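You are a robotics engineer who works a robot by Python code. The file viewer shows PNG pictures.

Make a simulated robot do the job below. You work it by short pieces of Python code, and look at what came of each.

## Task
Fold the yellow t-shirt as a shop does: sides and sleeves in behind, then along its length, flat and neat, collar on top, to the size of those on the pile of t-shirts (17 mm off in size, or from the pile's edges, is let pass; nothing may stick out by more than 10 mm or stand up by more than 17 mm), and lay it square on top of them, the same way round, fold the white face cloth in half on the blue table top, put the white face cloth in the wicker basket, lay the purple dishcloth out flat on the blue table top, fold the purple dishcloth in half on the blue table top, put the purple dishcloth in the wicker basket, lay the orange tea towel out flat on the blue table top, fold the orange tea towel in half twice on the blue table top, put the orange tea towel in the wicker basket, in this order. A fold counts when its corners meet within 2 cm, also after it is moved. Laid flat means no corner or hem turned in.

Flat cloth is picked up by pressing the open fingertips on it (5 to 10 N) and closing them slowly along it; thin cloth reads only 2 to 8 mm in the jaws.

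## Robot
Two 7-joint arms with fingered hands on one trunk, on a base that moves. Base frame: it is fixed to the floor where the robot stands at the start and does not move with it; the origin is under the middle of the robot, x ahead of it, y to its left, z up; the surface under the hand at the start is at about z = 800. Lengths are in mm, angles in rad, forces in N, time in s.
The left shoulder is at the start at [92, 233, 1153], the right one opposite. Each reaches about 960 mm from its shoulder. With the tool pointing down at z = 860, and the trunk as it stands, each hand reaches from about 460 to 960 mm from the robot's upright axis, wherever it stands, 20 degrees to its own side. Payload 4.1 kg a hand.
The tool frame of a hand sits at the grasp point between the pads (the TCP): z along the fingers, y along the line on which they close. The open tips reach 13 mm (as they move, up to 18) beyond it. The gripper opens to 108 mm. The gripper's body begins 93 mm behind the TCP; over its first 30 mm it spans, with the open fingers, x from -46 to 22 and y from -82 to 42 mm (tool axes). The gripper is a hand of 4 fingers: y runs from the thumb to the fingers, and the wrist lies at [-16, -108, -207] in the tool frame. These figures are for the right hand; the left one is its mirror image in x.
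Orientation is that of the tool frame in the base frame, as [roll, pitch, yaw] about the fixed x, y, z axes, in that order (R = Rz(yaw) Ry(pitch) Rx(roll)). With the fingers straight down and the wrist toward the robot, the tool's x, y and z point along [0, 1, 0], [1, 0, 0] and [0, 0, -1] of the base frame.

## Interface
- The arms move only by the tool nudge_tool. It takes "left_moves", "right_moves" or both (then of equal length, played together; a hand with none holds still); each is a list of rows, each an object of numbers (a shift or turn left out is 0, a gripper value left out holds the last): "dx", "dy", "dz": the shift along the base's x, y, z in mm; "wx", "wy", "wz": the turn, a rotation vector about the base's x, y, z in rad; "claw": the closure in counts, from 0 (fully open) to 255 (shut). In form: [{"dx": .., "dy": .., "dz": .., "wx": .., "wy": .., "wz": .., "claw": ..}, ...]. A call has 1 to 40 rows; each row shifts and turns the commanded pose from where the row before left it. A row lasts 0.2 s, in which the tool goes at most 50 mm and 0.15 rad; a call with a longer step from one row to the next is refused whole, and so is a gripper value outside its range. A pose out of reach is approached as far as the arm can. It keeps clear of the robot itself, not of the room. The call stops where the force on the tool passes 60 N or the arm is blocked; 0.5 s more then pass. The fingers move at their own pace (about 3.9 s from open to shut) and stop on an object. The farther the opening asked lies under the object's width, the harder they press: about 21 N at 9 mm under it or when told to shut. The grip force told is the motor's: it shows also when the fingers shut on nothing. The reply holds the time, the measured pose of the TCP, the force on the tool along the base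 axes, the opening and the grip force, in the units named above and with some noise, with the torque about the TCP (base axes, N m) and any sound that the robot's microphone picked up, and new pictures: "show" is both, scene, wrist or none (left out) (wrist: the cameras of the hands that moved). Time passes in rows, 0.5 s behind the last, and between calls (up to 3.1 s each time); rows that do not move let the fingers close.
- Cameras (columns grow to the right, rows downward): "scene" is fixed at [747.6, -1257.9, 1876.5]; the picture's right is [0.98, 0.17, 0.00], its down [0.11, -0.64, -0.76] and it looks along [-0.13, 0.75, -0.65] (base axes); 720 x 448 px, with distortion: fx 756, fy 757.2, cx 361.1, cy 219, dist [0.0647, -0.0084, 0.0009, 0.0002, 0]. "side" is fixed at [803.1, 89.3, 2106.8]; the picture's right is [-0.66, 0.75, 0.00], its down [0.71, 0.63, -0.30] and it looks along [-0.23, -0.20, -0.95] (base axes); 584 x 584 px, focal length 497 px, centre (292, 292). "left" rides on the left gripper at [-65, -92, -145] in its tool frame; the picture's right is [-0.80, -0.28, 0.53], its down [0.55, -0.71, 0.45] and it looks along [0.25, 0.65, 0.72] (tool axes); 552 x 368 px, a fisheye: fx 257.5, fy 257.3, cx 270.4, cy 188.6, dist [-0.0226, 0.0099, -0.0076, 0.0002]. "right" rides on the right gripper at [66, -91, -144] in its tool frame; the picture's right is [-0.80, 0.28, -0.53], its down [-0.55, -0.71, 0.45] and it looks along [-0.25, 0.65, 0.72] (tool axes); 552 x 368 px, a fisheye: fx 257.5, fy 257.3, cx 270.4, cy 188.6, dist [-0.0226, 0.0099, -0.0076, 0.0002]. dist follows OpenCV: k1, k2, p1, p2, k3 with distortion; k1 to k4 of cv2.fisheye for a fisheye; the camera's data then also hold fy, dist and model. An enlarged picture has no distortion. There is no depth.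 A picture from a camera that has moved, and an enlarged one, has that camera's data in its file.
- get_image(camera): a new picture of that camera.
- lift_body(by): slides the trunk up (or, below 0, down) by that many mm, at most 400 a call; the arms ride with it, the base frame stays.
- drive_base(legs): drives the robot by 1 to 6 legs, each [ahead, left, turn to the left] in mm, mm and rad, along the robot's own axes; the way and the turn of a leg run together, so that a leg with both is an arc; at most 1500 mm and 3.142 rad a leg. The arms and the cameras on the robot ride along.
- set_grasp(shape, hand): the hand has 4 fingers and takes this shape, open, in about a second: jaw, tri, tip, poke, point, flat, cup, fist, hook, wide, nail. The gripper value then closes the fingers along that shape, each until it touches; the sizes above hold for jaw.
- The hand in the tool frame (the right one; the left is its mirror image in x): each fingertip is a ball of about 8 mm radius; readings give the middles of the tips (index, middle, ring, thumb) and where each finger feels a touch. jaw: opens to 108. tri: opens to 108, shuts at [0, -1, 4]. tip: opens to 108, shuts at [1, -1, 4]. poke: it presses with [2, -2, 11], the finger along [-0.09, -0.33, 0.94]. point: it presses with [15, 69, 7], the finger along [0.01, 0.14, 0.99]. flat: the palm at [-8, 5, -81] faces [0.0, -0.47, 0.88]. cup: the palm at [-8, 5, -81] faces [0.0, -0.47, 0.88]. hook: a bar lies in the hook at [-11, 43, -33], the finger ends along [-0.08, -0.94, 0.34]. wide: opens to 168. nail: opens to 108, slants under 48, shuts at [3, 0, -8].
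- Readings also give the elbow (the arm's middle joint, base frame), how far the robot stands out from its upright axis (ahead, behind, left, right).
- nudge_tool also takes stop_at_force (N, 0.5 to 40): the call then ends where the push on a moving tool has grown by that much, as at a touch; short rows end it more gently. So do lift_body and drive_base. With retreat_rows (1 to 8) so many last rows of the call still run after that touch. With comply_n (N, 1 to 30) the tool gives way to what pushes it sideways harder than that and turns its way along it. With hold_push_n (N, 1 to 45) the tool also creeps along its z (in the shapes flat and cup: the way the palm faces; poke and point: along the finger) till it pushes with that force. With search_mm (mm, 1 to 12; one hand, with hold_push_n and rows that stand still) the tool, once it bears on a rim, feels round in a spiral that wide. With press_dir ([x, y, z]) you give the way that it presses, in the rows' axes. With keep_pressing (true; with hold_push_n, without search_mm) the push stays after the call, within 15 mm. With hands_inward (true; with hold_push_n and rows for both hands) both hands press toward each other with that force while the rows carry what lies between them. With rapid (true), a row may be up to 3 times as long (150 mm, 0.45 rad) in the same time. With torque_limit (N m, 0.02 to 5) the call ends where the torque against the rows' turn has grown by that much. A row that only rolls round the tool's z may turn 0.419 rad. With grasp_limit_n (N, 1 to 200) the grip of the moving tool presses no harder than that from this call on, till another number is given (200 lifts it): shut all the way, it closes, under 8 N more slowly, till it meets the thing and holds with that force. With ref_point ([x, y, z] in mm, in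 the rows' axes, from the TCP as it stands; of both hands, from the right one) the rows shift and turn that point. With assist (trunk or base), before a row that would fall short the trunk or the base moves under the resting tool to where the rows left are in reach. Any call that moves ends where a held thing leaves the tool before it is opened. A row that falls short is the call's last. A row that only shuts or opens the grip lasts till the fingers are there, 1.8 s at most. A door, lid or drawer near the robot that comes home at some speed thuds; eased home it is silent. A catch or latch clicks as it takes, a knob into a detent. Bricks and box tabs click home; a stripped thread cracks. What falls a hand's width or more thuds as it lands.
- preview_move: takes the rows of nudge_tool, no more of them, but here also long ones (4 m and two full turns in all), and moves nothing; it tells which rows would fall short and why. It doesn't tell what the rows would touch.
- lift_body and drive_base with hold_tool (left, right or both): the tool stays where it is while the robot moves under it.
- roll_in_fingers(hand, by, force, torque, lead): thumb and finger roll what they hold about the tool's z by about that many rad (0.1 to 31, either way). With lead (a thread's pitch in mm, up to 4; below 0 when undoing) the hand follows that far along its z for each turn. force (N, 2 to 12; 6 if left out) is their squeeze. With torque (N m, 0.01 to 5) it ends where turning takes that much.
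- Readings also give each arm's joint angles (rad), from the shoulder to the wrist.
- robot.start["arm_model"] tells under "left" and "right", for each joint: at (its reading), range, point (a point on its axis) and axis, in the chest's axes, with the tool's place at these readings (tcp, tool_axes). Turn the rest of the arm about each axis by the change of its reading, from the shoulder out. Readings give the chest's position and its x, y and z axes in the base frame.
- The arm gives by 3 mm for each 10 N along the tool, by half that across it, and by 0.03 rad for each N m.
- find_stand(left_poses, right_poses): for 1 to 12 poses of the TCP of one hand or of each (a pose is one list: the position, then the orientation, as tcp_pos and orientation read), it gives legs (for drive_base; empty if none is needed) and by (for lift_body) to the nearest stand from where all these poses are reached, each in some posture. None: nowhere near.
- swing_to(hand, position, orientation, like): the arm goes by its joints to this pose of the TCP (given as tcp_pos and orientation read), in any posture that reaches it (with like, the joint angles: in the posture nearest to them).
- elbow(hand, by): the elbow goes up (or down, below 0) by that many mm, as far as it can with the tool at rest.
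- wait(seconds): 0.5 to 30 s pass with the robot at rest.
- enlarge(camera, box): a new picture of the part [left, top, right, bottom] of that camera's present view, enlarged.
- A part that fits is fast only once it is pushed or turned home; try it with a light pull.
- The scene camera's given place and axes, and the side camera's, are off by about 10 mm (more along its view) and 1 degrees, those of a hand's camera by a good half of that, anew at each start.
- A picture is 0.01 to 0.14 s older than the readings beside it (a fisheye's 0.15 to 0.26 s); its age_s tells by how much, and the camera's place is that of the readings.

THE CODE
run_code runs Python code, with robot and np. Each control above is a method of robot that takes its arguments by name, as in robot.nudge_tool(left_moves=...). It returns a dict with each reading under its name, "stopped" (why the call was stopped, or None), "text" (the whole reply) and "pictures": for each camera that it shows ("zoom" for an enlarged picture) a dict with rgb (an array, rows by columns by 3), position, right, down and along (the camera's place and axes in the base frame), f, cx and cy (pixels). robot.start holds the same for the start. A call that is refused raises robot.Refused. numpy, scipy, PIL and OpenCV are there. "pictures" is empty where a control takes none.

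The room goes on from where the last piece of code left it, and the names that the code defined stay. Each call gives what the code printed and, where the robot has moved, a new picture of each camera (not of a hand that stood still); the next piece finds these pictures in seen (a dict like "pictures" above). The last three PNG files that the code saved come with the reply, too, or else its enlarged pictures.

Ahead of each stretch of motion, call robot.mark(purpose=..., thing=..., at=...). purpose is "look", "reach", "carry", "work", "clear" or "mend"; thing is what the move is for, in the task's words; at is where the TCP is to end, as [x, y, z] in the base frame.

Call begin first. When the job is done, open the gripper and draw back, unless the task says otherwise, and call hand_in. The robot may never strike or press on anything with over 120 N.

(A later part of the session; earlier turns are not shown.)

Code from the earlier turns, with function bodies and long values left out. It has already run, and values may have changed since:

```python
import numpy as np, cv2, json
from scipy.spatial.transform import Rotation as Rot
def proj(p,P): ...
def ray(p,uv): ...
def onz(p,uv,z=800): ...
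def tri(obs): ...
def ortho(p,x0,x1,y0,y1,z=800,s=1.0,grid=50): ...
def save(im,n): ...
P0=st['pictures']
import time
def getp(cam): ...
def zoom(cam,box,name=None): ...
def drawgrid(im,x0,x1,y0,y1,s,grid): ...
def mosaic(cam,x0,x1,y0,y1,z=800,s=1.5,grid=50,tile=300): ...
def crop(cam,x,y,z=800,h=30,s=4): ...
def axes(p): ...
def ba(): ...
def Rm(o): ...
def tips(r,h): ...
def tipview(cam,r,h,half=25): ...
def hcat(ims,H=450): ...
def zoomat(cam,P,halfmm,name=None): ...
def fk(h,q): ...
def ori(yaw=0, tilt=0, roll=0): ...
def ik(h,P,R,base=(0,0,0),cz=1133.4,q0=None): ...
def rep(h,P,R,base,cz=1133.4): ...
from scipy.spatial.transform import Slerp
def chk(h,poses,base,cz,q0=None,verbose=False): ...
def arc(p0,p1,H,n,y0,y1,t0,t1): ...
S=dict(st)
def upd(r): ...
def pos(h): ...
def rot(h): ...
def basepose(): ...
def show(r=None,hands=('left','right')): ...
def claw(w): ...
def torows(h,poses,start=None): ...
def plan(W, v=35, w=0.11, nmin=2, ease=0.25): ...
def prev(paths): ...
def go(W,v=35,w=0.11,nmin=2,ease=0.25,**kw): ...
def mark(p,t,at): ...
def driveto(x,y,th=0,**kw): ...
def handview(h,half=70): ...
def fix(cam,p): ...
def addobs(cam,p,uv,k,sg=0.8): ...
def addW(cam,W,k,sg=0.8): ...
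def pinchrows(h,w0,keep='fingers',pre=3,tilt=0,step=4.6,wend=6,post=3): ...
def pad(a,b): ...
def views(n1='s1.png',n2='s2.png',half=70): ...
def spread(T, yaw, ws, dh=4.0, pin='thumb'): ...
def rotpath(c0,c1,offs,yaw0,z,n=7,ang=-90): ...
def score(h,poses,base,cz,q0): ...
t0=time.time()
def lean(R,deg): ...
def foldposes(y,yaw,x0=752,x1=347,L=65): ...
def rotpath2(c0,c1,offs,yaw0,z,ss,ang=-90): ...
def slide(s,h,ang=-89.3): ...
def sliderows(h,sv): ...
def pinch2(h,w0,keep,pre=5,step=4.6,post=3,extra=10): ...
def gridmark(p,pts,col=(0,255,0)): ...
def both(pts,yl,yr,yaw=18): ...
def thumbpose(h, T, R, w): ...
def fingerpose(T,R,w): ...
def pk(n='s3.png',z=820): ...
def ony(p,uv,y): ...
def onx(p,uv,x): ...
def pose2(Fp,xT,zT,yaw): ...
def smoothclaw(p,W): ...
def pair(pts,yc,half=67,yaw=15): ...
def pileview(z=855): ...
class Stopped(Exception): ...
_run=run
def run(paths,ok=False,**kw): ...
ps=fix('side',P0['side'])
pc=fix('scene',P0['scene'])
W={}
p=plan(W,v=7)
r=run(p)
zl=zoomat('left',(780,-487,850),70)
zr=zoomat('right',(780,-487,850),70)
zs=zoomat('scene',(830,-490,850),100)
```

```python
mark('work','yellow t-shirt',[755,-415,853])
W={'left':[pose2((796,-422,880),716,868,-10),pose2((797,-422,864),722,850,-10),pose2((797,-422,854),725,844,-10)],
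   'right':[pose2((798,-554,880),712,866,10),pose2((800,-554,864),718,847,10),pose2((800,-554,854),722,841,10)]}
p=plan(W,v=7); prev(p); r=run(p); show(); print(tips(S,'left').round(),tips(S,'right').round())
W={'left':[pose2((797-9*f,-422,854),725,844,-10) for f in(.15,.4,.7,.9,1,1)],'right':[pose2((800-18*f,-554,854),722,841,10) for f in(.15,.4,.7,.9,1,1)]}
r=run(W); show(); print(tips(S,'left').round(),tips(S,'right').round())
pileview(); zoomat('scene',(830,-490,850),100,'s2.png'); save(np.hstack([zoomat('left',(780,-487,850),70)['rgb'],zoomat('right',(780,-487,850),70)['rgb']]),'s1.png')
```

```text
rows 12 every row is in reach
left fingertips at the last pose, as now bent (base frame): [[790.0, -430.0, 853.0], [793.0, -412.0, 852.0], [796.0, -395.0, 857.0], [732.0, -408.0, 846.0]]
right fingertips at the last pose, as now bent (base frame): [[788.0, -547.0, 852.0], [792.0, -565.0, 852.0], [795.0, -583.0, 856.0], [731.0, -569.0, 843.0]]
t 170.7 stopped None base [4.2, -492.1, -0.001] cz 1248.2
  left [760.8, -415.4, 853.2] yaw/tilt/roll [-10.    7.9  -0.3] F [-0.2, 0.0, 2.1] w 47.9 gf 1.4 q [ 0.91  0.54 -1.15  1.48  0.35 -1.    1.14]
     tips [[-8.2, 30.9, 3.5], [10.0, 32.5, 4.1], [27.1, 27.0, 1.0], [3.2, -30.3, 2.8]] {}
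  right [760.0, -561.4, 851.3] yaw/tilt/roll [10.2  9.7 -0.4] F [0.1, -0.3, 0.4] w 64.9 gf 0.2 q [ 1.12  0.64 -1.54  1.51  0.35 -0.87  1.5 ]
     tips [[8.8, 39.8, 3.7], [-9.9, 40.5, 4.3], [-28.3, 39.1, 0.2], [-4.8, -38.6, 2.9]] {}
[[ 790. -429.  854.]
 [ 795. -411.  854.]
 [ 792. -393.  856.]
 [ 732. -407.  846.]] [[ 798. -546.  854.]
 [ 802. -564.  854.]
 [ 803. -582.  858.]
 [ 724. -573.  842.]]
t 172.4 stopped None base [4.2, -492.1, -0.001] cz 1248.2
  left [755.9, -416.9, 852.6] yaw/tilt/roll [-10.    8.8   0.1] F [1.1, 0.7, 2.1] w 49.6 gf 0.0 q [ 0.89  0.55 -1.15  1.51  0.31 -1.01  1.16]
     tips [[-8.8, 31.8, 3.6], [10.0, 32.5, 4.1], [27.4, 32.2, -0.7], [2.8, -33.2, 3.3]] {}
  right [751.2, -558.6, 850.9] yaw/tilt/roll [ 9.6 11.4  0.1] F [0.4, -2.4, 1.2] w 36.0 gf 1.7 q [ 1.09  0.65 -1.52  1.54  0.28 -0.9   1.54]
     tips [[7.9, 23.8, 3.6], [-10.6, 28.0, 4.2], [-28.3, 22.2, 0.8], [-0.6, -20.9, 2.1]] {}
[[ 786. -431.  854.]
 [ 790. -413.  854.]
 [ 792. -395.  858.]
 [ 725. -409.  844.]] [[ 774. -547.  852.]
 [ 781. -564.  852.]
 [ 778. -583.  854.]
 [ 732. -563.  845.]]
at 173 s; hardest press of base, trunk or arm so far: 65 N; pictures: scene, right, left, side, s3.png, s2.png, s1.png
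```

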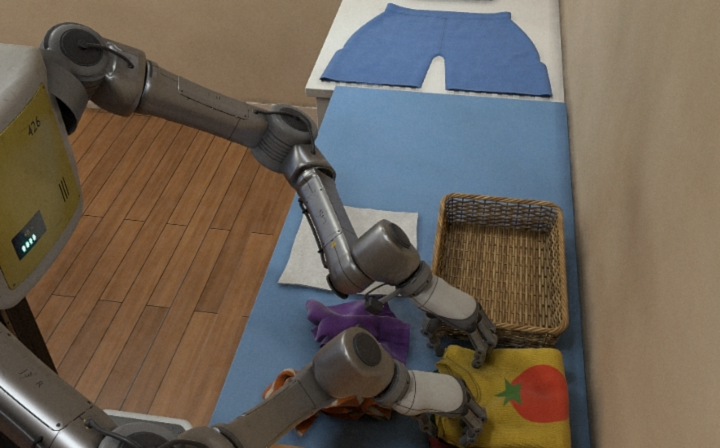

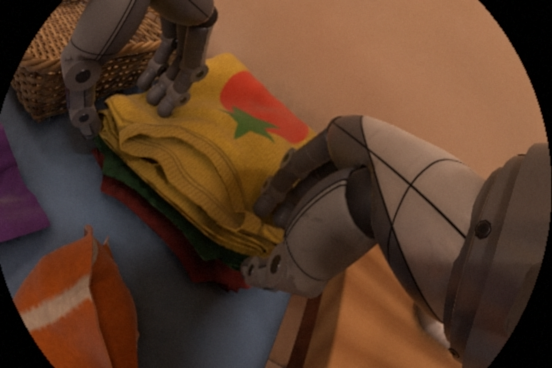

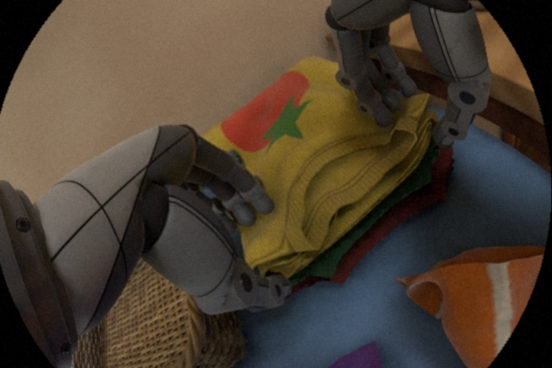

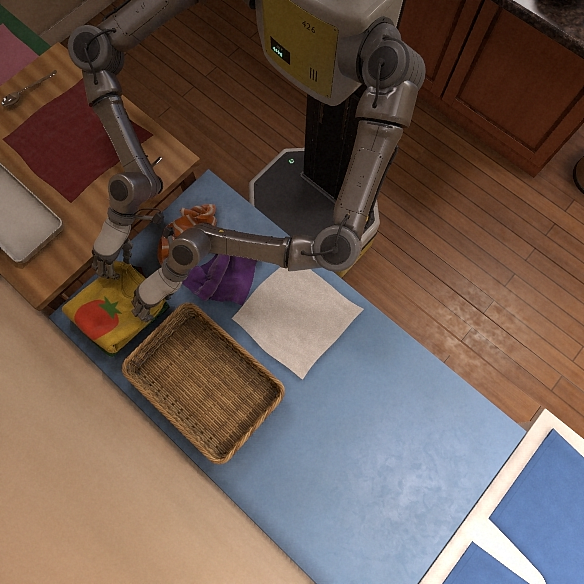

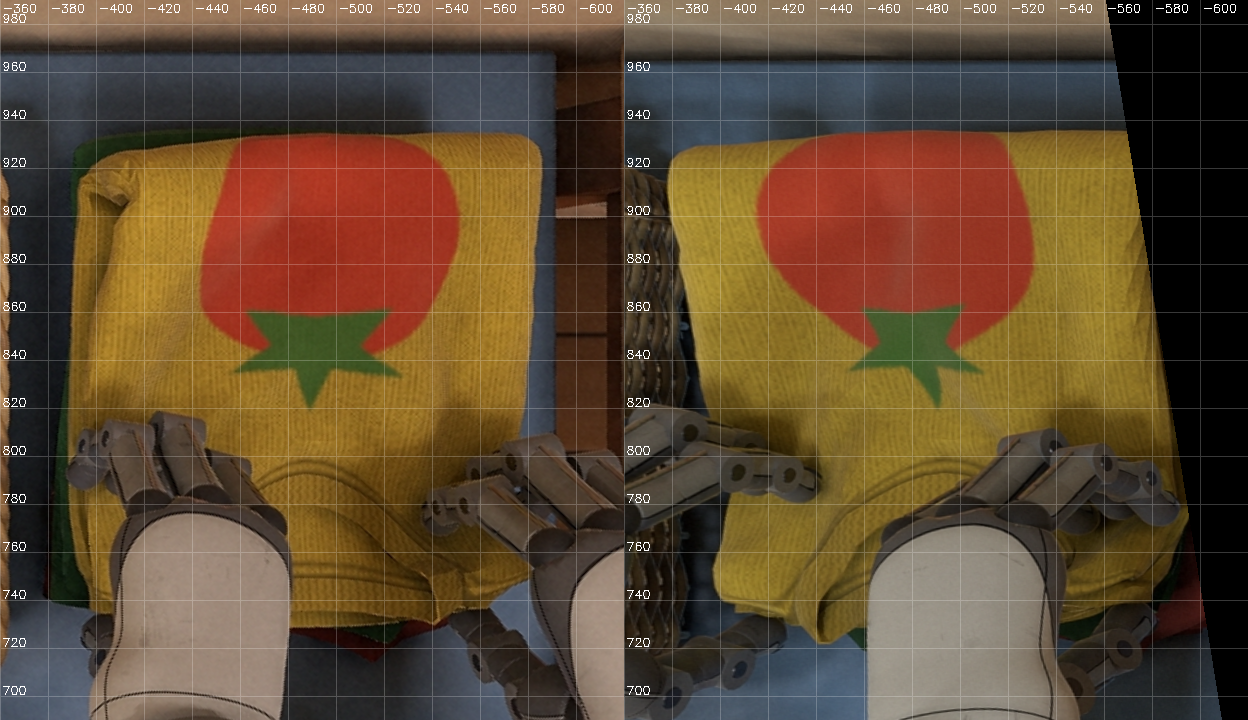

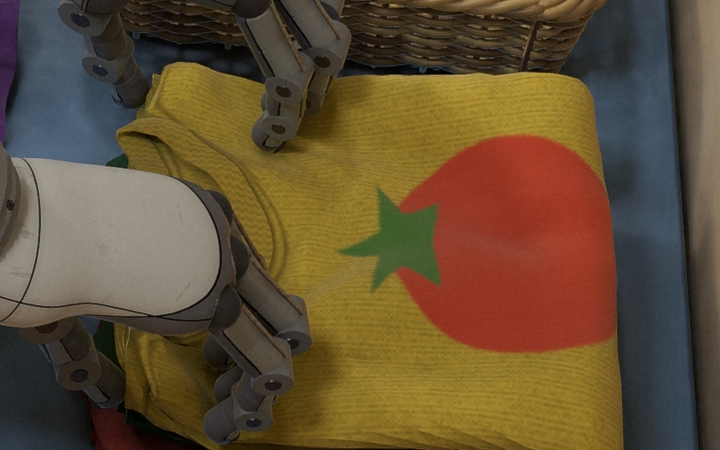

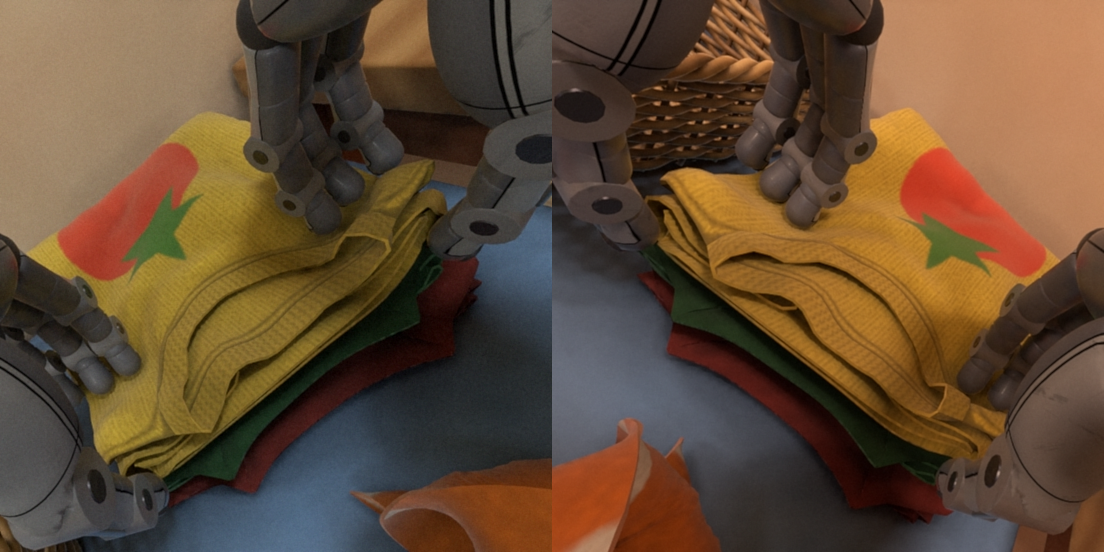

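```python
mark('work','yellow t-shirt',[885,-425,858])
W={'left':[(pos('left')+[-5,0,22],rot('left'),claw(58)),((810,-415,910),ori(-16,4)),((875,-414,912),ori(-20,2))],
   'right':[(pos('right')+[-7,0,22],rot('right'),claw(58)),((810,-560,910),ori(16,4)),((880,-560,912),ori(20,2))]}
r=go(W,v=16); show(); print(S['right_elbow'])
pileview(); zoomat('scene',(830,-490,850),100,'s2.png'); save(np.hstack([zoomat('left',(830,-487,850),80)['rgb'],zoomat('right',(830,-487,850),80)['rgb']]),'s1.png')
```

```text
t 177.6 stopped None base [4.2, -492.1, -0.001] cz 1248.5
  left [875.2, -413.8, 911.6] yaw/tilt/roll [-20.2   1.9   0.1] F [0.0, 0.0, 1.1] w 57.1 gf 0.0 q [ 1.22  0.39 -1.16  0.91  0.97 -0.82  0.51]
     tips [[-9.3, 35.8, 4.7], [10.5, 36.0, 4.1], [27.8, 36.8, 0.1], [4.5, -36.8, 2.6]] {}
  right [879.8, -560.5, 911.8] yaw/tilt/roll [19.9  2.4  0.1] F [0.7, -1.2, 0.0] w 55.1 gf 0.2 q [ 1.39  0.44 -1.59  0.91  1.24 -0.61  0.66]
     tips [[9.2, 36.0, 4.4], [-10.0, 37.0, 5.7], [-27.9, 37.1, -0.6], [-3.8, -36.7, 3.6]] {}
[470.0, -763.0, 1204.0]
at 178 s; hardest press of base, trunk or arm so far: 65 N; pictures: scene, right, left, side, s3.png, s2.png, s1.png
```

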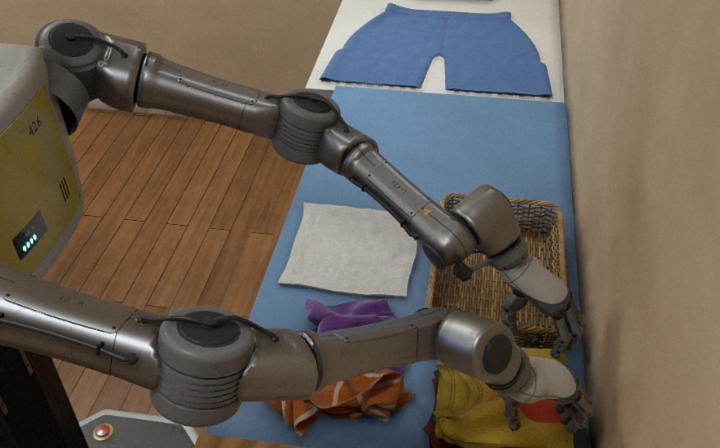

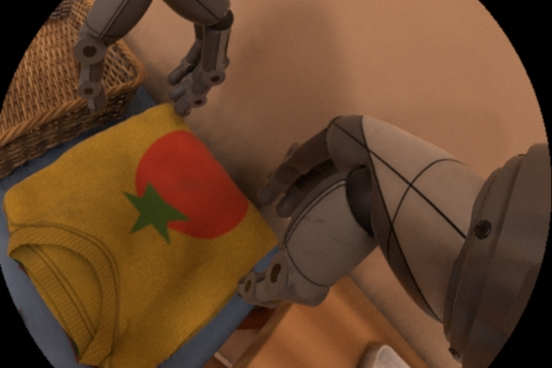

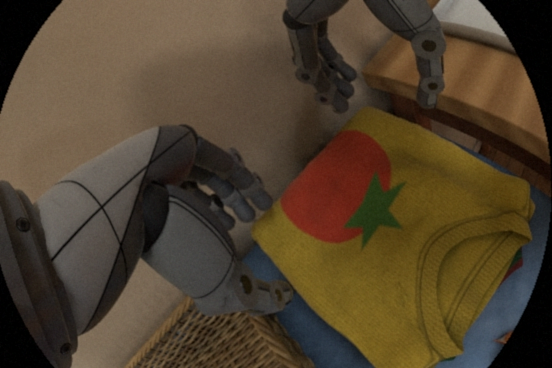

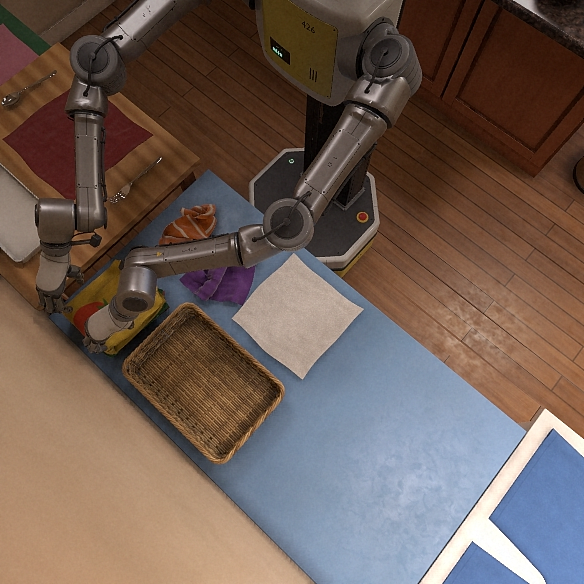

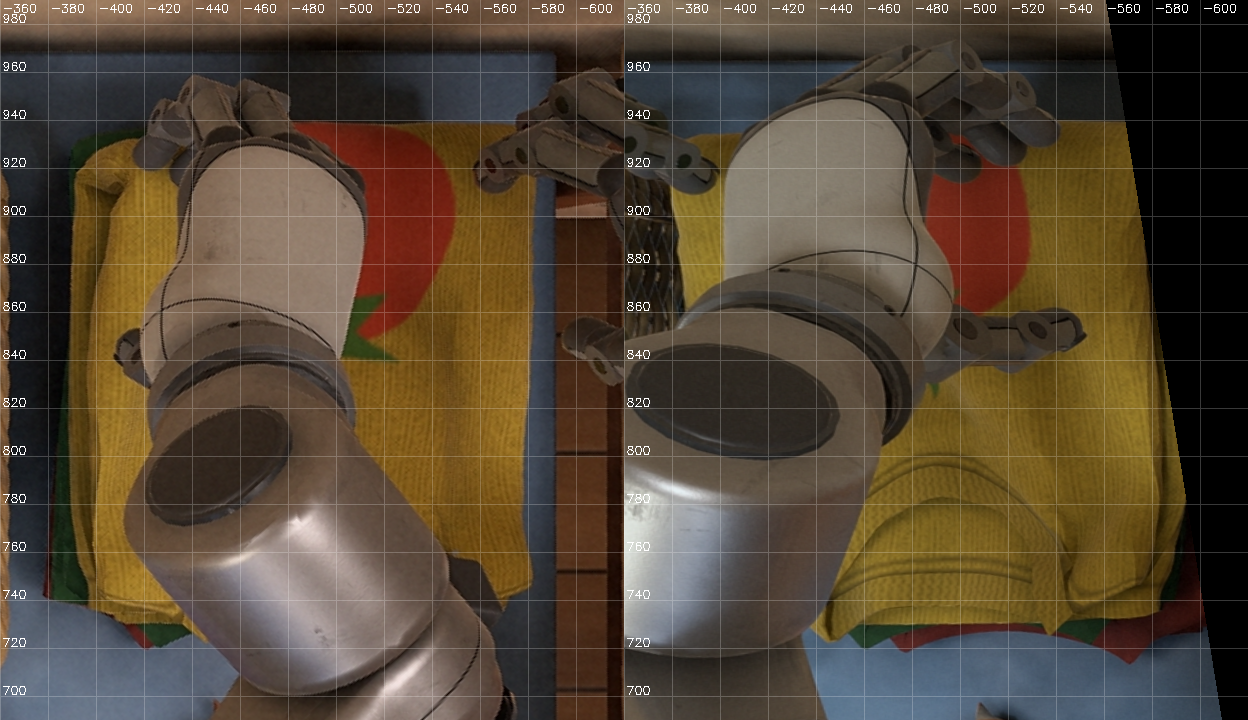

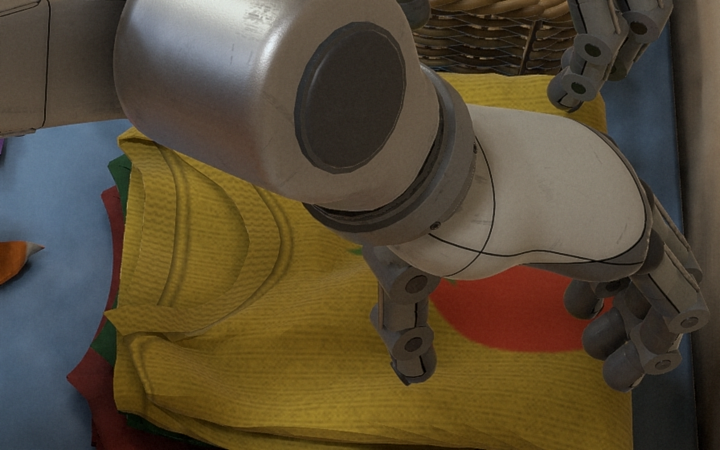

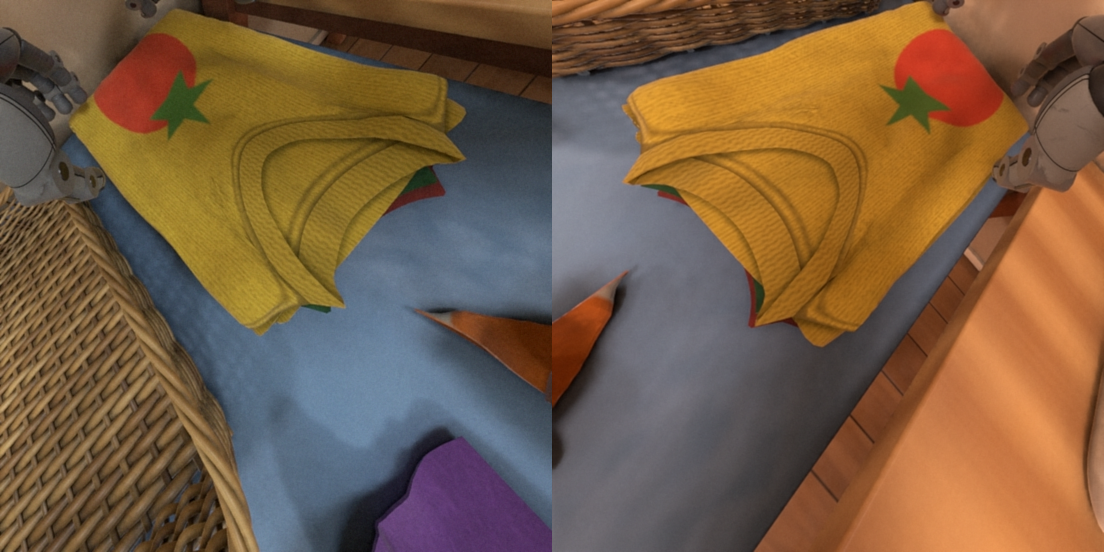

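```python
def corner_h():
    pass
mark('work','yellow t-shirt',[884,-422,856])
r=go({'left':[((883,-421,895),ori(-16,-1)),((884,-422,862),ori(-16,-1))],'right':[((885,-553,895),ori(16,-1)),((886,-552,862),ori(16,-1))]},v=9)
r=upd(robot.nudge_tool(left_moves=[{'dz':0}]*8,right_moves=[{'dz':0}]*8,hold_push_n=14)); show(); print(tips(S,'left').round(),tips(S,'right').round())
a=zoomat('scene',(860,-490,850),80)['rgb']
r=go({'left':[((884,-422,900),ori(-16,0)),((860,-420,925),ori(-16,0))],'right':[((886,-552,900),ori(16,0)),((860,-555,925),ori(16,0))]},v=14); show()
save(a,'s2.png'); pileview(); save(np.hstack([zoomat('left',(860,-487,850),70)['rgb'],zoomat('right',(860,-487,850),70)['rgb']]),'s1.png')
```

```text
t 182.4 stopped None base [4.2, -492.1, 0.001] cz 1249.1
  left [886.1, -423.0, 856.8] yaw/tilt/roll [-15.9  -0.9  -0.3] F [-0.3, -0.3, 2.0] w 57.1 gf 0.1 q [ 1.31  0.12 -1.29  0.35  1.28 -0.68  0.28]
     tips [[-9.3, 35.8, 4.7], [10.5, 36.0, 4.1], [27.8, 36.8, 0.1], [4.5, -36.8, 2.6]] {}
  right [885.6, -552.6, 860.7] yaw/tilt/roll [16.2 -1.1 -0.1] F [1.8, -0.9, 0.2] w 57.5 gf 0.1 q [ 1.37  0.18 -1.63  0.46  1.53 -0.61  0.39]
     tips [[9.3, 36.2, 5.7], [-10.0, 37.0, 5.7], [-27.9, 37.1, -0.6], [-3.2, -37.4, 2.3]] {}
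[[ 918. -442.  852.]
 [ 924. -423.  852.]
 [ 929. -406.  856.]
 [ 852. -409.  855.]] [[ 918. -534.  854.]
 [ 924. -552.  854.]
 [ 929. -569.  861.]
 [ 851. -566.  859.]]
t 184.5 stopped None base [4.2, -492.1, -0.001] cz 1249.3
  left [855.6, -418.5, 926.2] yaw/tilt/roll [-15.8   0.1   0. ] F [-1.3, 0.5, 0.1] w 57.1 gf 0.0 q [ 1.2   0.43 -1.13  1.05  0.87 -0.94  0.68]
     tips [[-9.3, 35.8, 4.7], [10.5, 36.0, 4.1], [27.8, 36.8, 0.1], [4.5, -36.8, 2.6]] {}
  right [857.3, -555.0, 926.4] yaw/tilt/roll [16.2  0.2 -0. ] F [0.5, -1.3, -1.0] w 57.8 gf 0.1 q [ 1.48  0.49 -1.76  1.08  1.22 -0.62  0.93]
     tips [[8.5, 35.6, 5.3], [-10.0, 37.0, 5.7], [-27.9, 37.1, -0.6], [-3.6, -37.5, 3.5]] {}
at 184 s; hardest press of base, trunk or arm so far: 65 N; pictures: scene, right, left, side, s2.png, s3.png, s1.png
```

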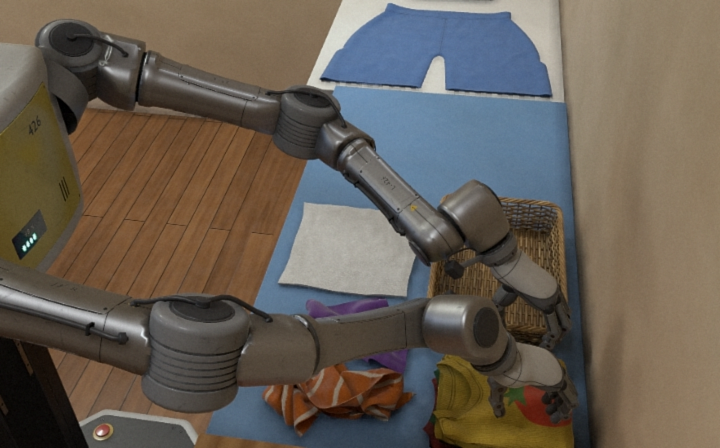

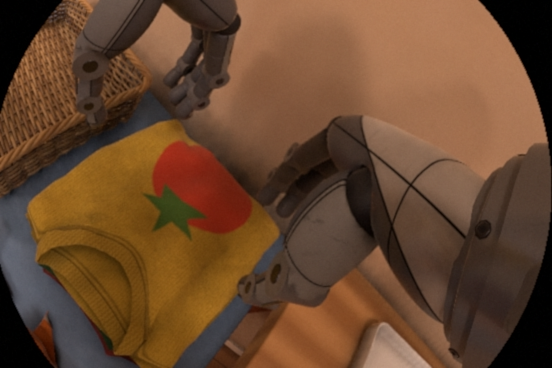

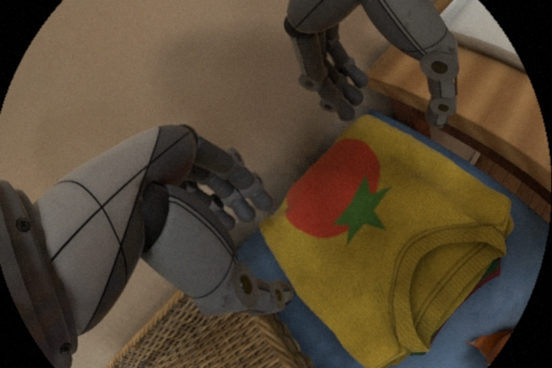

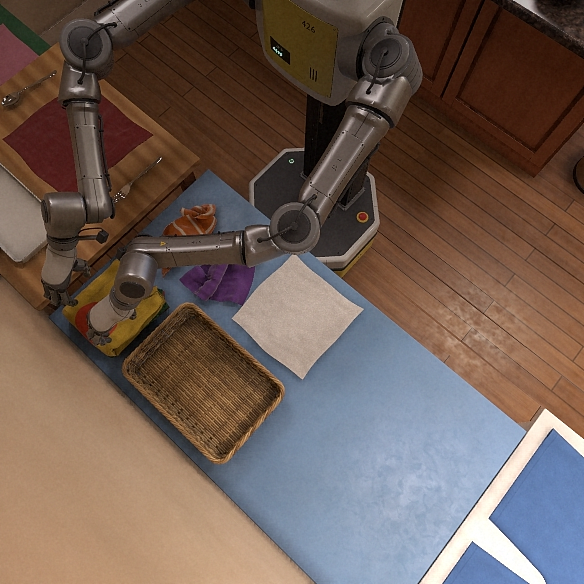

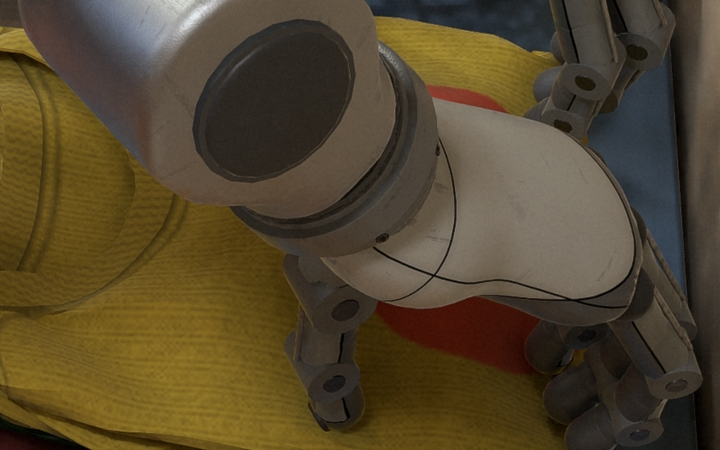

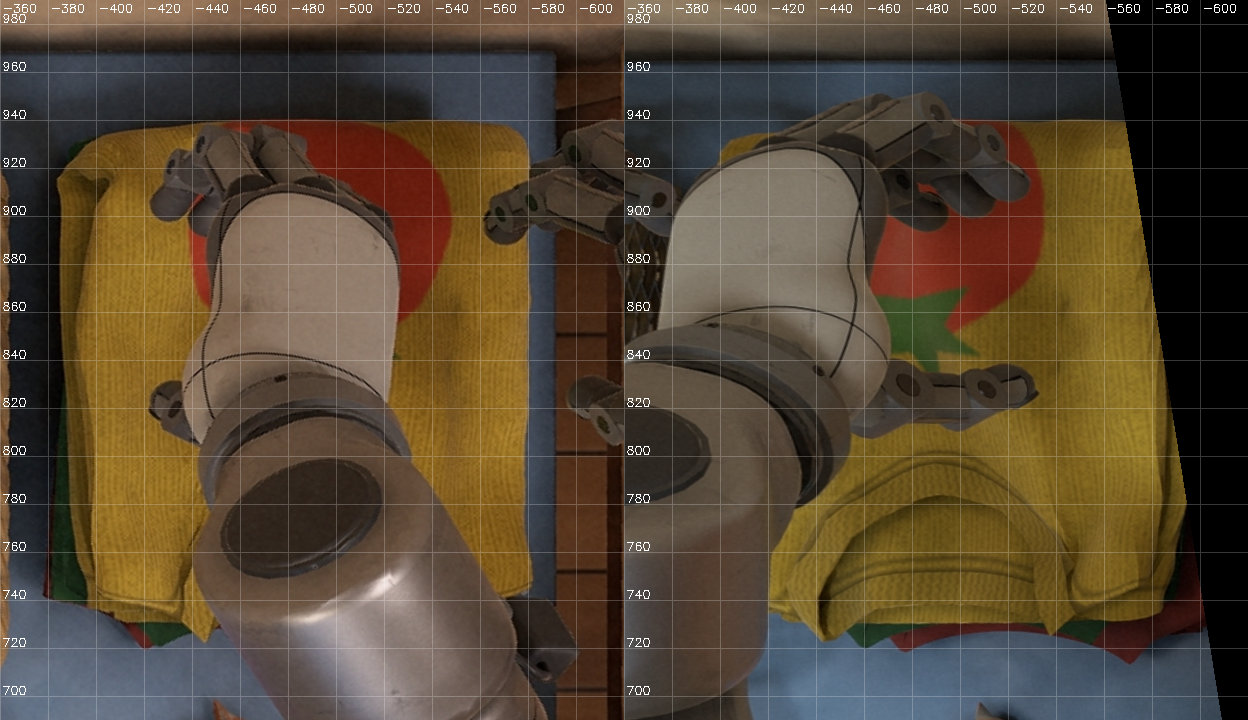

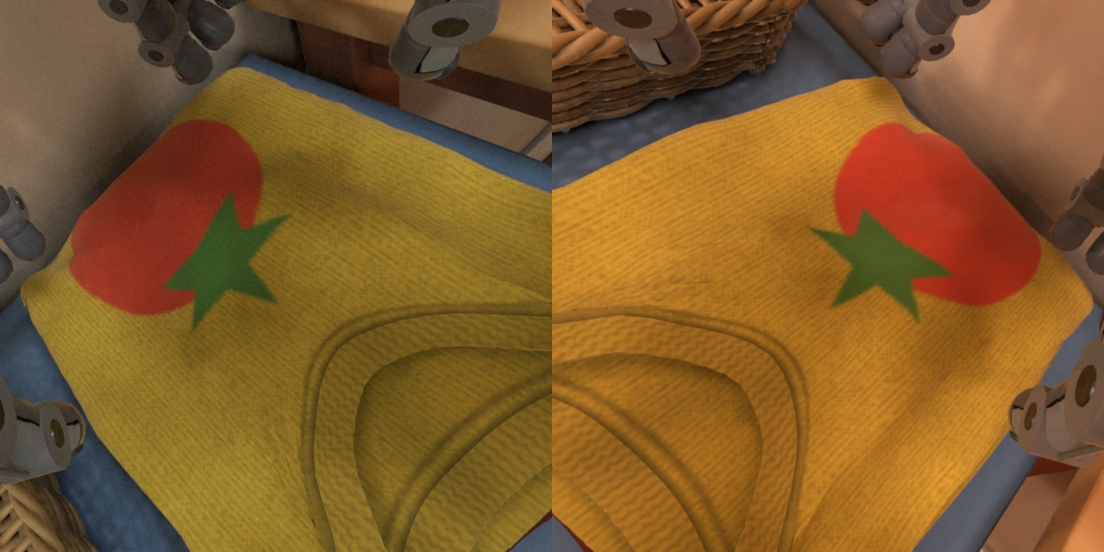

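```python
from scipy import ndimage as ndi
import matplotlib; matplotlib.use('Agg'); import matplotlib.pyplot as plt
def tiles(cam,x0,x1,y0,y1,z,tile=90,pad=22):
    base=getp(cam); H,W=base['rgb'].shape[:2]; out=[]
    xs=np.linspace(x0,x1,int(np.ceil((x1-x0)/tile))+1); ys=np.linspace(y0,y1,int(np.ceil((y1-y0)/tile))+1)
    for a,b in zip(xs,xs[1:]):
        for c,d in zip(ys,ys[1:]):
            P=np.array([[x,y,zz] for x in(a-4,b+4) for y in(c-4,d+4) for zz in(z-pad,z+pad)]); uv=proj(base,P)
            l,t=np.maximum(uv.min(0),0); r,bb=np.minimum(uv.max(0),[W,H])
            if r-l<12 or bb-t<12: continue
            out.append(((a,b,c,d),zoom(cam,[l,t,r,bb])))
    return out
def orthoT(T,x0,x1,y0,y1,z,s):
    xs=x1-np.arange(int((x1-x0)*s))/s; ys=y1-np.arange(int((y1-y0)*s))/s; out=np.zeros((len(xs),len(ys),3),np.float32)
    for (a,b,c,d),p in T:
        ri=np.where((xs>=a)&(xs<=b))[0]; ci=np.where((ys>=c)&(ys<=d))[0]
        X,Y=np.meshgrid(xs[ri],ys[ci],indexing='ij'); uv=proj(p,np.stack([X,Y,np.full_like(X,z)],-1)).astype(np.float32)
        im=cv2.remap(np.ascontiguousarray(p['rgb']),uv[...,0],uv[...,1],cv2.INTER_LINEAR,borderMode=cv2.BORDER_REPLICATE).astype(np.float32)
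        out[ri[0]:ri[-1]+1,ci[0]:ci[-1]+1]=im
    return out
def sweep(TA,TB,x0,x1,y0,y1,zs,s=2,win=6,hp=2.5,shifts=(0,)):
    cs=[]
    for z in zs:
        f=[]
        for T in(TA,TB):
            g=np.log(orthoT(T,x0,x1,y0,y1,z,s)[...,:2].mean(-1)+8); g=cv2.GaussianBlur(g,(0,0),0.4*s)-cv2.GaussianBlur(g,(0,0),hp*s)
            g=g/np.sqrt(cv2.GaussianBlur(g*g,(0,0),3*s)+1e-5); f.append(g)
        cs.append(np.max([cv2.GaussianBlur(f[0]*np.roll(f[1],k,0),(0,0),win*s) for k in shifts],0))
    cs=np.array(cs); return np.array(zs)[cs.argmax(0)],cs.max(0)
def hmap(ca='left',cb='right',box=(715,950,-590,-385),zs=np.arange(836,892,0.75),name='s1.png',shifts=(-3,-2,-1,0,1,2,3),zc=860,vr=(845,885),win=5,hp=2.5):
    TA=tiles(ca,*box,zc);TB=tiles(cb,*box,zc); Z,Cc=sweep(TA,TB,*box,zs,shifts=shifts,win=win,hp=hp)
    fig,ax=plt.subplots(1,3,figsize=(15,6)); ex=[box[3],box[2],box[0],box[1]]
    m=ax[0].imshow(np.where(Cc>0.16,Z,np.nan),extent=ex,vmin=vr[0],vmax=vr[1],cmap='turbo'); plt.colorbar(m,ax=ax[0]); ax[1].imshow(Cc,extent=ex,vmin=0,vmax=.7)
    ax[2].imshow(orthoT(TA,*box,zc,2).astype(np.uint8),extent=ex); plt.tight_layout(); plt.savefig(name,dpi=90); plt.close(); return Z,Cc
t0=time.time(); Z,Cc=hmap(); print(time.time()-t0)
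```

```text
Traceback (most recent call last):
  File "code73", line 3, in <module>
    import matplotlib; matplotlib.use('Agg'); import matplotlib.pyplot as plt
    ^^^^^^^^^^^^^^^^^
ModuleNotFoundError: No module named 'matplotlib'
at 184 s; hardest press of base, trunk or arm so far: 65 N; pictures: none, as the robot has not moved
```

```python
from scipy import ndimage as ndi
def tiles(cam,x0,x1,y0,y1,z,tile=90,pad=22):
    base=getp(cam); H,W=base['rgb'].shape[:2]; out=[]
    xs=np.linspace(x0,x1,int(np.ceil((x1-x0)/tile))+1); ys=np.linspace(y0,y1,int(np.ceil((y1-y0)/tile))+1)
    for a,b in zip(xs,xs[1:]):
        for c,d in zip(ys,ys[1:]):
            P=np.array([[x,y,zz] for x in(a-4,b+4) for y in(c-4,d+4) for zz in(z-pad,z+pad)]); uv=proj(base,P)
            l,t=np.maximum(uv.min(0),0); r,bb=np.minimum(uv.max(0),[W,H])
            if r-l<12 or bb-t<12: continue
            out.append(((a,b,c,d),zoom(cam,[l,t,r,bb])))
    return out
def orthoT(T,x0,x1,y0,y1,z,s):
    xs=x1-np.arange(int((x1-x0)*s))/s; ys=y1-np.arange(int((y1-y0)*s))/s; out=np.zeros((len(xs),len(ys),3),np.float32)
    for (a,b,c,d),p in T:
        ri=np.where((xs>=a)&(xs<=b))[0]; ci=np.where((ys>=c)&(ys<=d))[0]
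        X,Y=np.meshgrid(xs[ri],ys[ci],indexing='ij'); uv=proj(p,np.stack([X,Y,np.full_like(X,z)],-1)).astype(np.float32)
        im=cv2.remap(np.ascontiguousarray(p['rgb']),uv[...,0],uv[...,1],cv2.INTER_LINEAR,borderMode=cv2.BORDER_REPLICATE).astype(np.float32)
        out[ri[0]:ri[-1]+1,ci[0]:ci[-1]+1]=im
    return out
def sweep(TA,TB,x0,x1,y0,y1,zs,s=2,win=6,hp=2.5,shifts=(0,),lp=0.4):
    cs=[]
    for z in zs:
        f=[]
        for T in(TA,TB):
            g=np.log(orthoT(T,x0,x1,y0,y1,z,s)[...,:2].mean(-1)+8); g=cv2.GaussianBlur(g,(0,0),lp*s)-cv2.GaussianBlur(g,(0,0),hp*s)
            g=g/np.sqrt(cv2.GaussianBlur(g*g,(0,0),3*s)+1e-5); f.append(g)
        cs.append([cv2.GaussianBlur(f[0]*np.roll(f[1],k,0),(0,0),win*s) for k in shifts])
    cs=np.array(cs); sc=cs.max(0).mean((1,2)); k=int(sc.argmax()); print('shift scores',np.round(sc,3))
    cs=cs[:,max(0,k-1):k+2].max(1); return np.array(zs)[cs.argmax(0)],cs.max(0)
def hshow(Z,Cc,box,vr,name,thr=0.17,extra=None):
    col=cv2.applyColorMap((np.clip((Z-vr[0])/(vr[1]-vr[0]),0,1)*255).astype(np.uint8),cv2.COLORMAP_TURBO)[...,::-1].copy(); col[Cc<thr]=40
    col=cv2.resize(col,None,fx=1.6,fy=1.6,interpolation=cv2.INTER_NEAREST); col=drawgrid(col,*box,3.2,20)
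    for i in range(20,Z.shape[0],40):
        for j in range(20,Z.shape[1],40):
            m=Cc[i-8:i+8,j-8:j+8]>thr
            if m.sum()>40: cv2.putText(col,'%d'%round(np.median(Z[i-8:i+8,j-8:j+8][m])),(int(j*1.6)-14,int(i*1.6)+4),0,0.45,(0,0,0),1)
    if extra is not None: col=np.hstack([col,cv2.resize(extra,(col.shape[1],col.shape[0]))])
    save(col,name)
def hmap(ca='left',cb='right',box=(715,950,-590,-385),zs=np.arange(836,892,0.75),name='s1.png',shifts=range(-5,6),zc=860,vr=(845,885),win=5,hp=2.5,lp=0.4,thr=0.17):
    TA=tiles(ca,*box,zc);TB=tiles(cb,*box,zc); Z,Cc=sweep(TA,TB,*box,zs,shifts=shifts,win=win,hp=hp,lp=lp)
    hshow(Z,Cc,box,vr,name,thr,orthoT(TA,*box,zc,2).astype(np.uint8)); return Z,Cc
t0=time.time(); Z,Cc=hmap(); print(time.time()-t0)
```

```text
shift scores [0.388 0.463 0.539 0.573 0.542 0.471 0.399 0.346 0.313 0.293 0.283]
15.544193267822266
at 184 s; hardest press of base, trunk or arm so far: 65 N; pictures: s1.png
```

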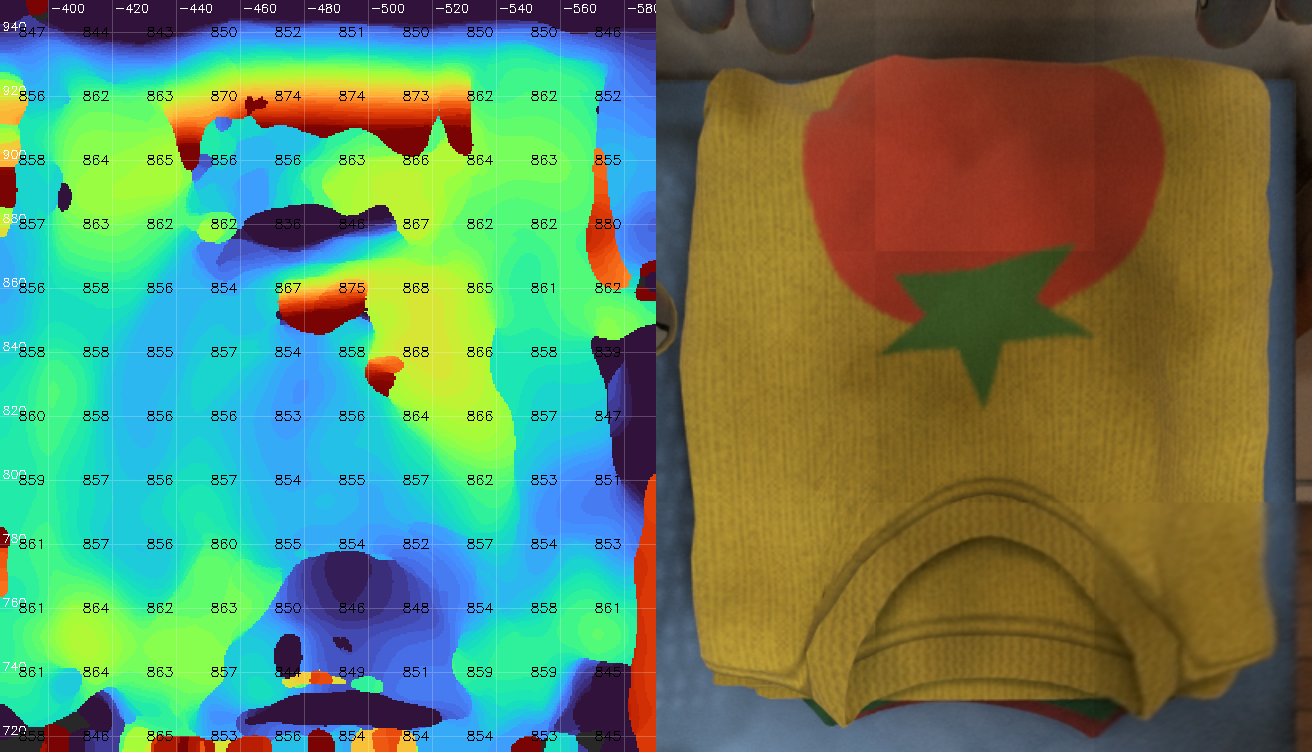

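```python
mark('work','yellow t-shirt',[872,-432,854])
r=upd(robot.lift_body(by=-70,hold_tool='both')); print(r['stopped'],S['right_elbow'],S['left_elbow'])
def pat(x,half,z,yaw=25,yc=-487):
    return {'left':((x,yc+half,z),ori(-yaw,1.5,0),claw(44)),'right':((x,yc-half,z),ori(yaw,1.5,0),claw(44))}
seq=[pat(872,55,892),pat(872,55,855),pat(872,55,855),pat(872,55,884),pat(838,55,884),pat(838,55,856),pat(838,55,856)]
W={h:[s[h] for s in seq] for h in('left','right')}
p=plan(W,v=14,ease=0.1); prev(p); r=run(p); show(); print(S['right_elbow'])
```

```text
None [472.0, -786.0, 1219.0] [463.0, -184.0, 1117.0]
rows 15 every row is in reach
left fingertips at the last pose, as now bent (base frame): [[867.0, -455.0, 853.0], [875.0, -438.0, 853.0], [884.0, -422.0, 857.0], [807.0, -413.0, 852.0]]
right fingertips at the last pose, as now bent (base frame): [[868.0, -518.0, 851.0], [877.0, -535.0, 851.0], [884.0, -552.0, 856.0], [807.0, -561.0, 851.0]]
t 190.3 stopped None base [4.2, -492.1, -0.001] cz 1179.3
  left [837.6, -431.7, 856.2] yaw/tilt/roll [-24.9   1.5  -0. ] F [-0.3, 0.7, 1.5] w 44.5 gf 0.0 q [ 1.18  0.47 -1.12  1.15  0.92 -0.9   0.56]
     tips [[-8.6, 29.2, 4.5], [10.1, 30.3, 3.8], [27.4, 29.8, -0.4], [3.5, -30.0, 3.2]] {}
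  right [838.6, -541.9, 854.9] yaw/tilt/roll [24.7  1.2 -0. ] F [0.8, -0.3, 0.7] w 44.5 gf 0.1 q [ 1.46  0.53 -1.73  1.17  1.2  -0.57  0.82]
     tips [[8.2, 30.0, 4.1], [-8.9, 30.1, 4.2], [-25.9, 30.0, -0.4], [-2.7, -31.7, 3.5]] {}
[470.0, -792.0, 1172.0]
at 190 s; hardest press of base, trunk or arm so far: 65 N; pictures: scene, right, left, side
```

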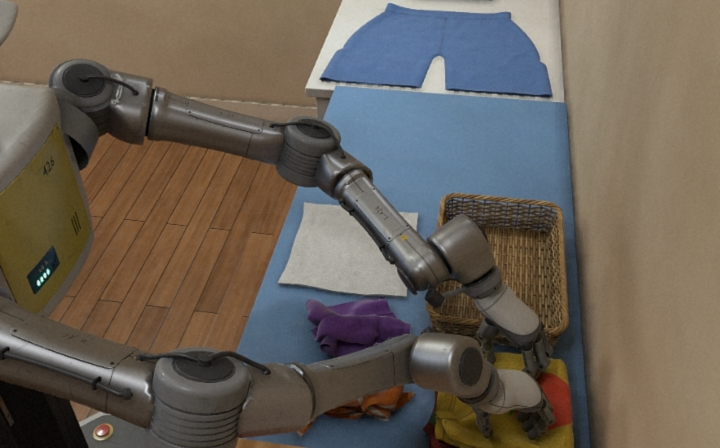

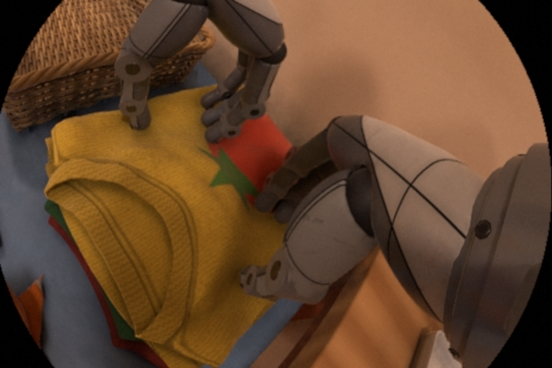

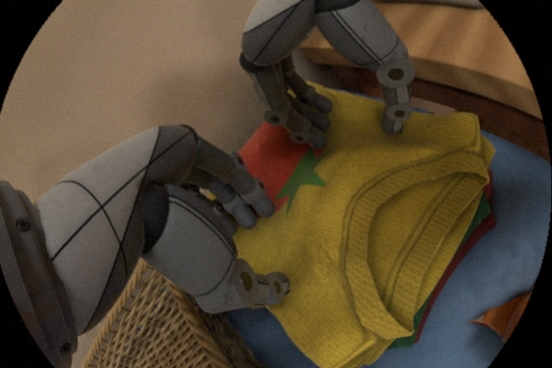

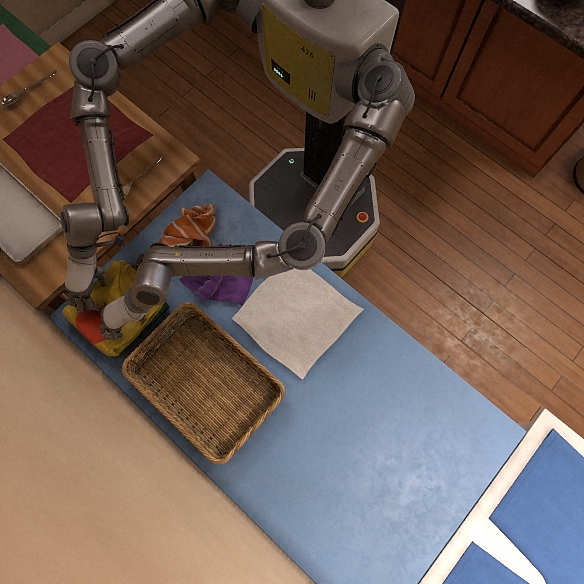

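```python
def patrows(spots,zup=880,first_here=False):
    out=[]
    for i,(P,R) in enumerate(spots):
        P=np.array(P,float); U=P.copy(); U[2]=zup
        if not(first_here and i==0):
            if out: out.append(((out[-1][0]+U)/2+[0,0,4],Slerp([0,1],Rot.from_matrix([out[-1][1],R]))(0.5).as_matrix()))
            out+=[(U,R),(P+[0,0,12],R)]
        out+=[(P+[0,0,3],R),(P,R),(P,R),(P,R),(P+[0,0,14],R),(U,R)]
    return out
W={h:patrows([pat(838,55,850)[h][:2],pat(803,55,848)[h][:2],pat(772,60,844,yaw=22)[h][:2]],first_here=True) for h in('left','right')}
k=len(W['left'])-2
r=run({h:v[:k] for h,v in W.items()}); show()
r=run({h:v[k:] for h,v in W.items()})
r=go({'left':[((800,-420,915),ori(-18,0)),((830,-415,928),ori(-16,0))],'right':[((805,-555,915),ori(18,0)),((835,-558,928),ori(16,0))]},v=20); show()
Z,Cc=hmap()
```

```text
t 195.5 stopped None base [4.2, -492.1, -0.001] cz 1179.5
  left [771.3, -427.5, 844.6] yaw/tilt/roll [-22.2   1.7   0. ] F [-0.8, 0.8, 3.3] w 44.5 gf 0.1 q [ 1.06  0.58 -1.12  1.48  0.72 -1.01  0.8 ]
     tips [[-8.9, 29.8, 3.9], [10.1, 30.3, 3.8], [27.4, 29.8, -0.4], [2.2, -29.4, 3.7]] {}
  right [771.5, -547.2, 845.1] yaw/tilt/roll [22.4  1.8 -0.1] F [-0.7, -1.5, 1.7] w 41.8 gf 0.0 q [ 1.41  0.68 -1.73  1.5   0.83 -0.66  1.21]
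     tips [[8.2, 29.1, 4.1], [-9.9, 28.7, 5.3], [-25.9, 30.0, -0.4], [-3.4, -30.1, 4.1]] {}
t 198.7 stopped None base [4.2, -492.1, -0.001] cz 1178.8
  left [831.0, -415.0, 928.2] yaw/tilt/roll [-16.2   0.3   0.1] F [-0.9, 0.6, -0.2] w 44.9 gf 0.1 q [ 1.24  0.54 -1.08  1.29  0.88 -1.1   0.74]
     tips [[-8.9, 29.8, 3.9], [10.1, 30.3, 3.8], [27.4, 29.8, -0.4], [2.2, -29.4, 3.7]] {}
  right [835.5, -557.3, 927.8] yaw/tilt/roll [16.   0.1  0.3] F [-1.5, -0.4, -0.4] w 44.5 gf 0.0 q [ 1.57  0.62 -1.72  1.29  1.22 -0.72  1.  ]
     tips [[8.2, 29.1, 4.1], [-10.1, 29.5, 4.3], [-25.9, 30.0, -0.4], [-1.5, -29.9, 3.4]] {}
shift scores [0.295 0.346 0.42  0.494 0.528 0.497 0.429 0.368 0.327 0.297 0.275]
at 199 s; hardest press of base, trunk or arm so far: 65 N; pictures: scene, right, left, side, s1.png
```

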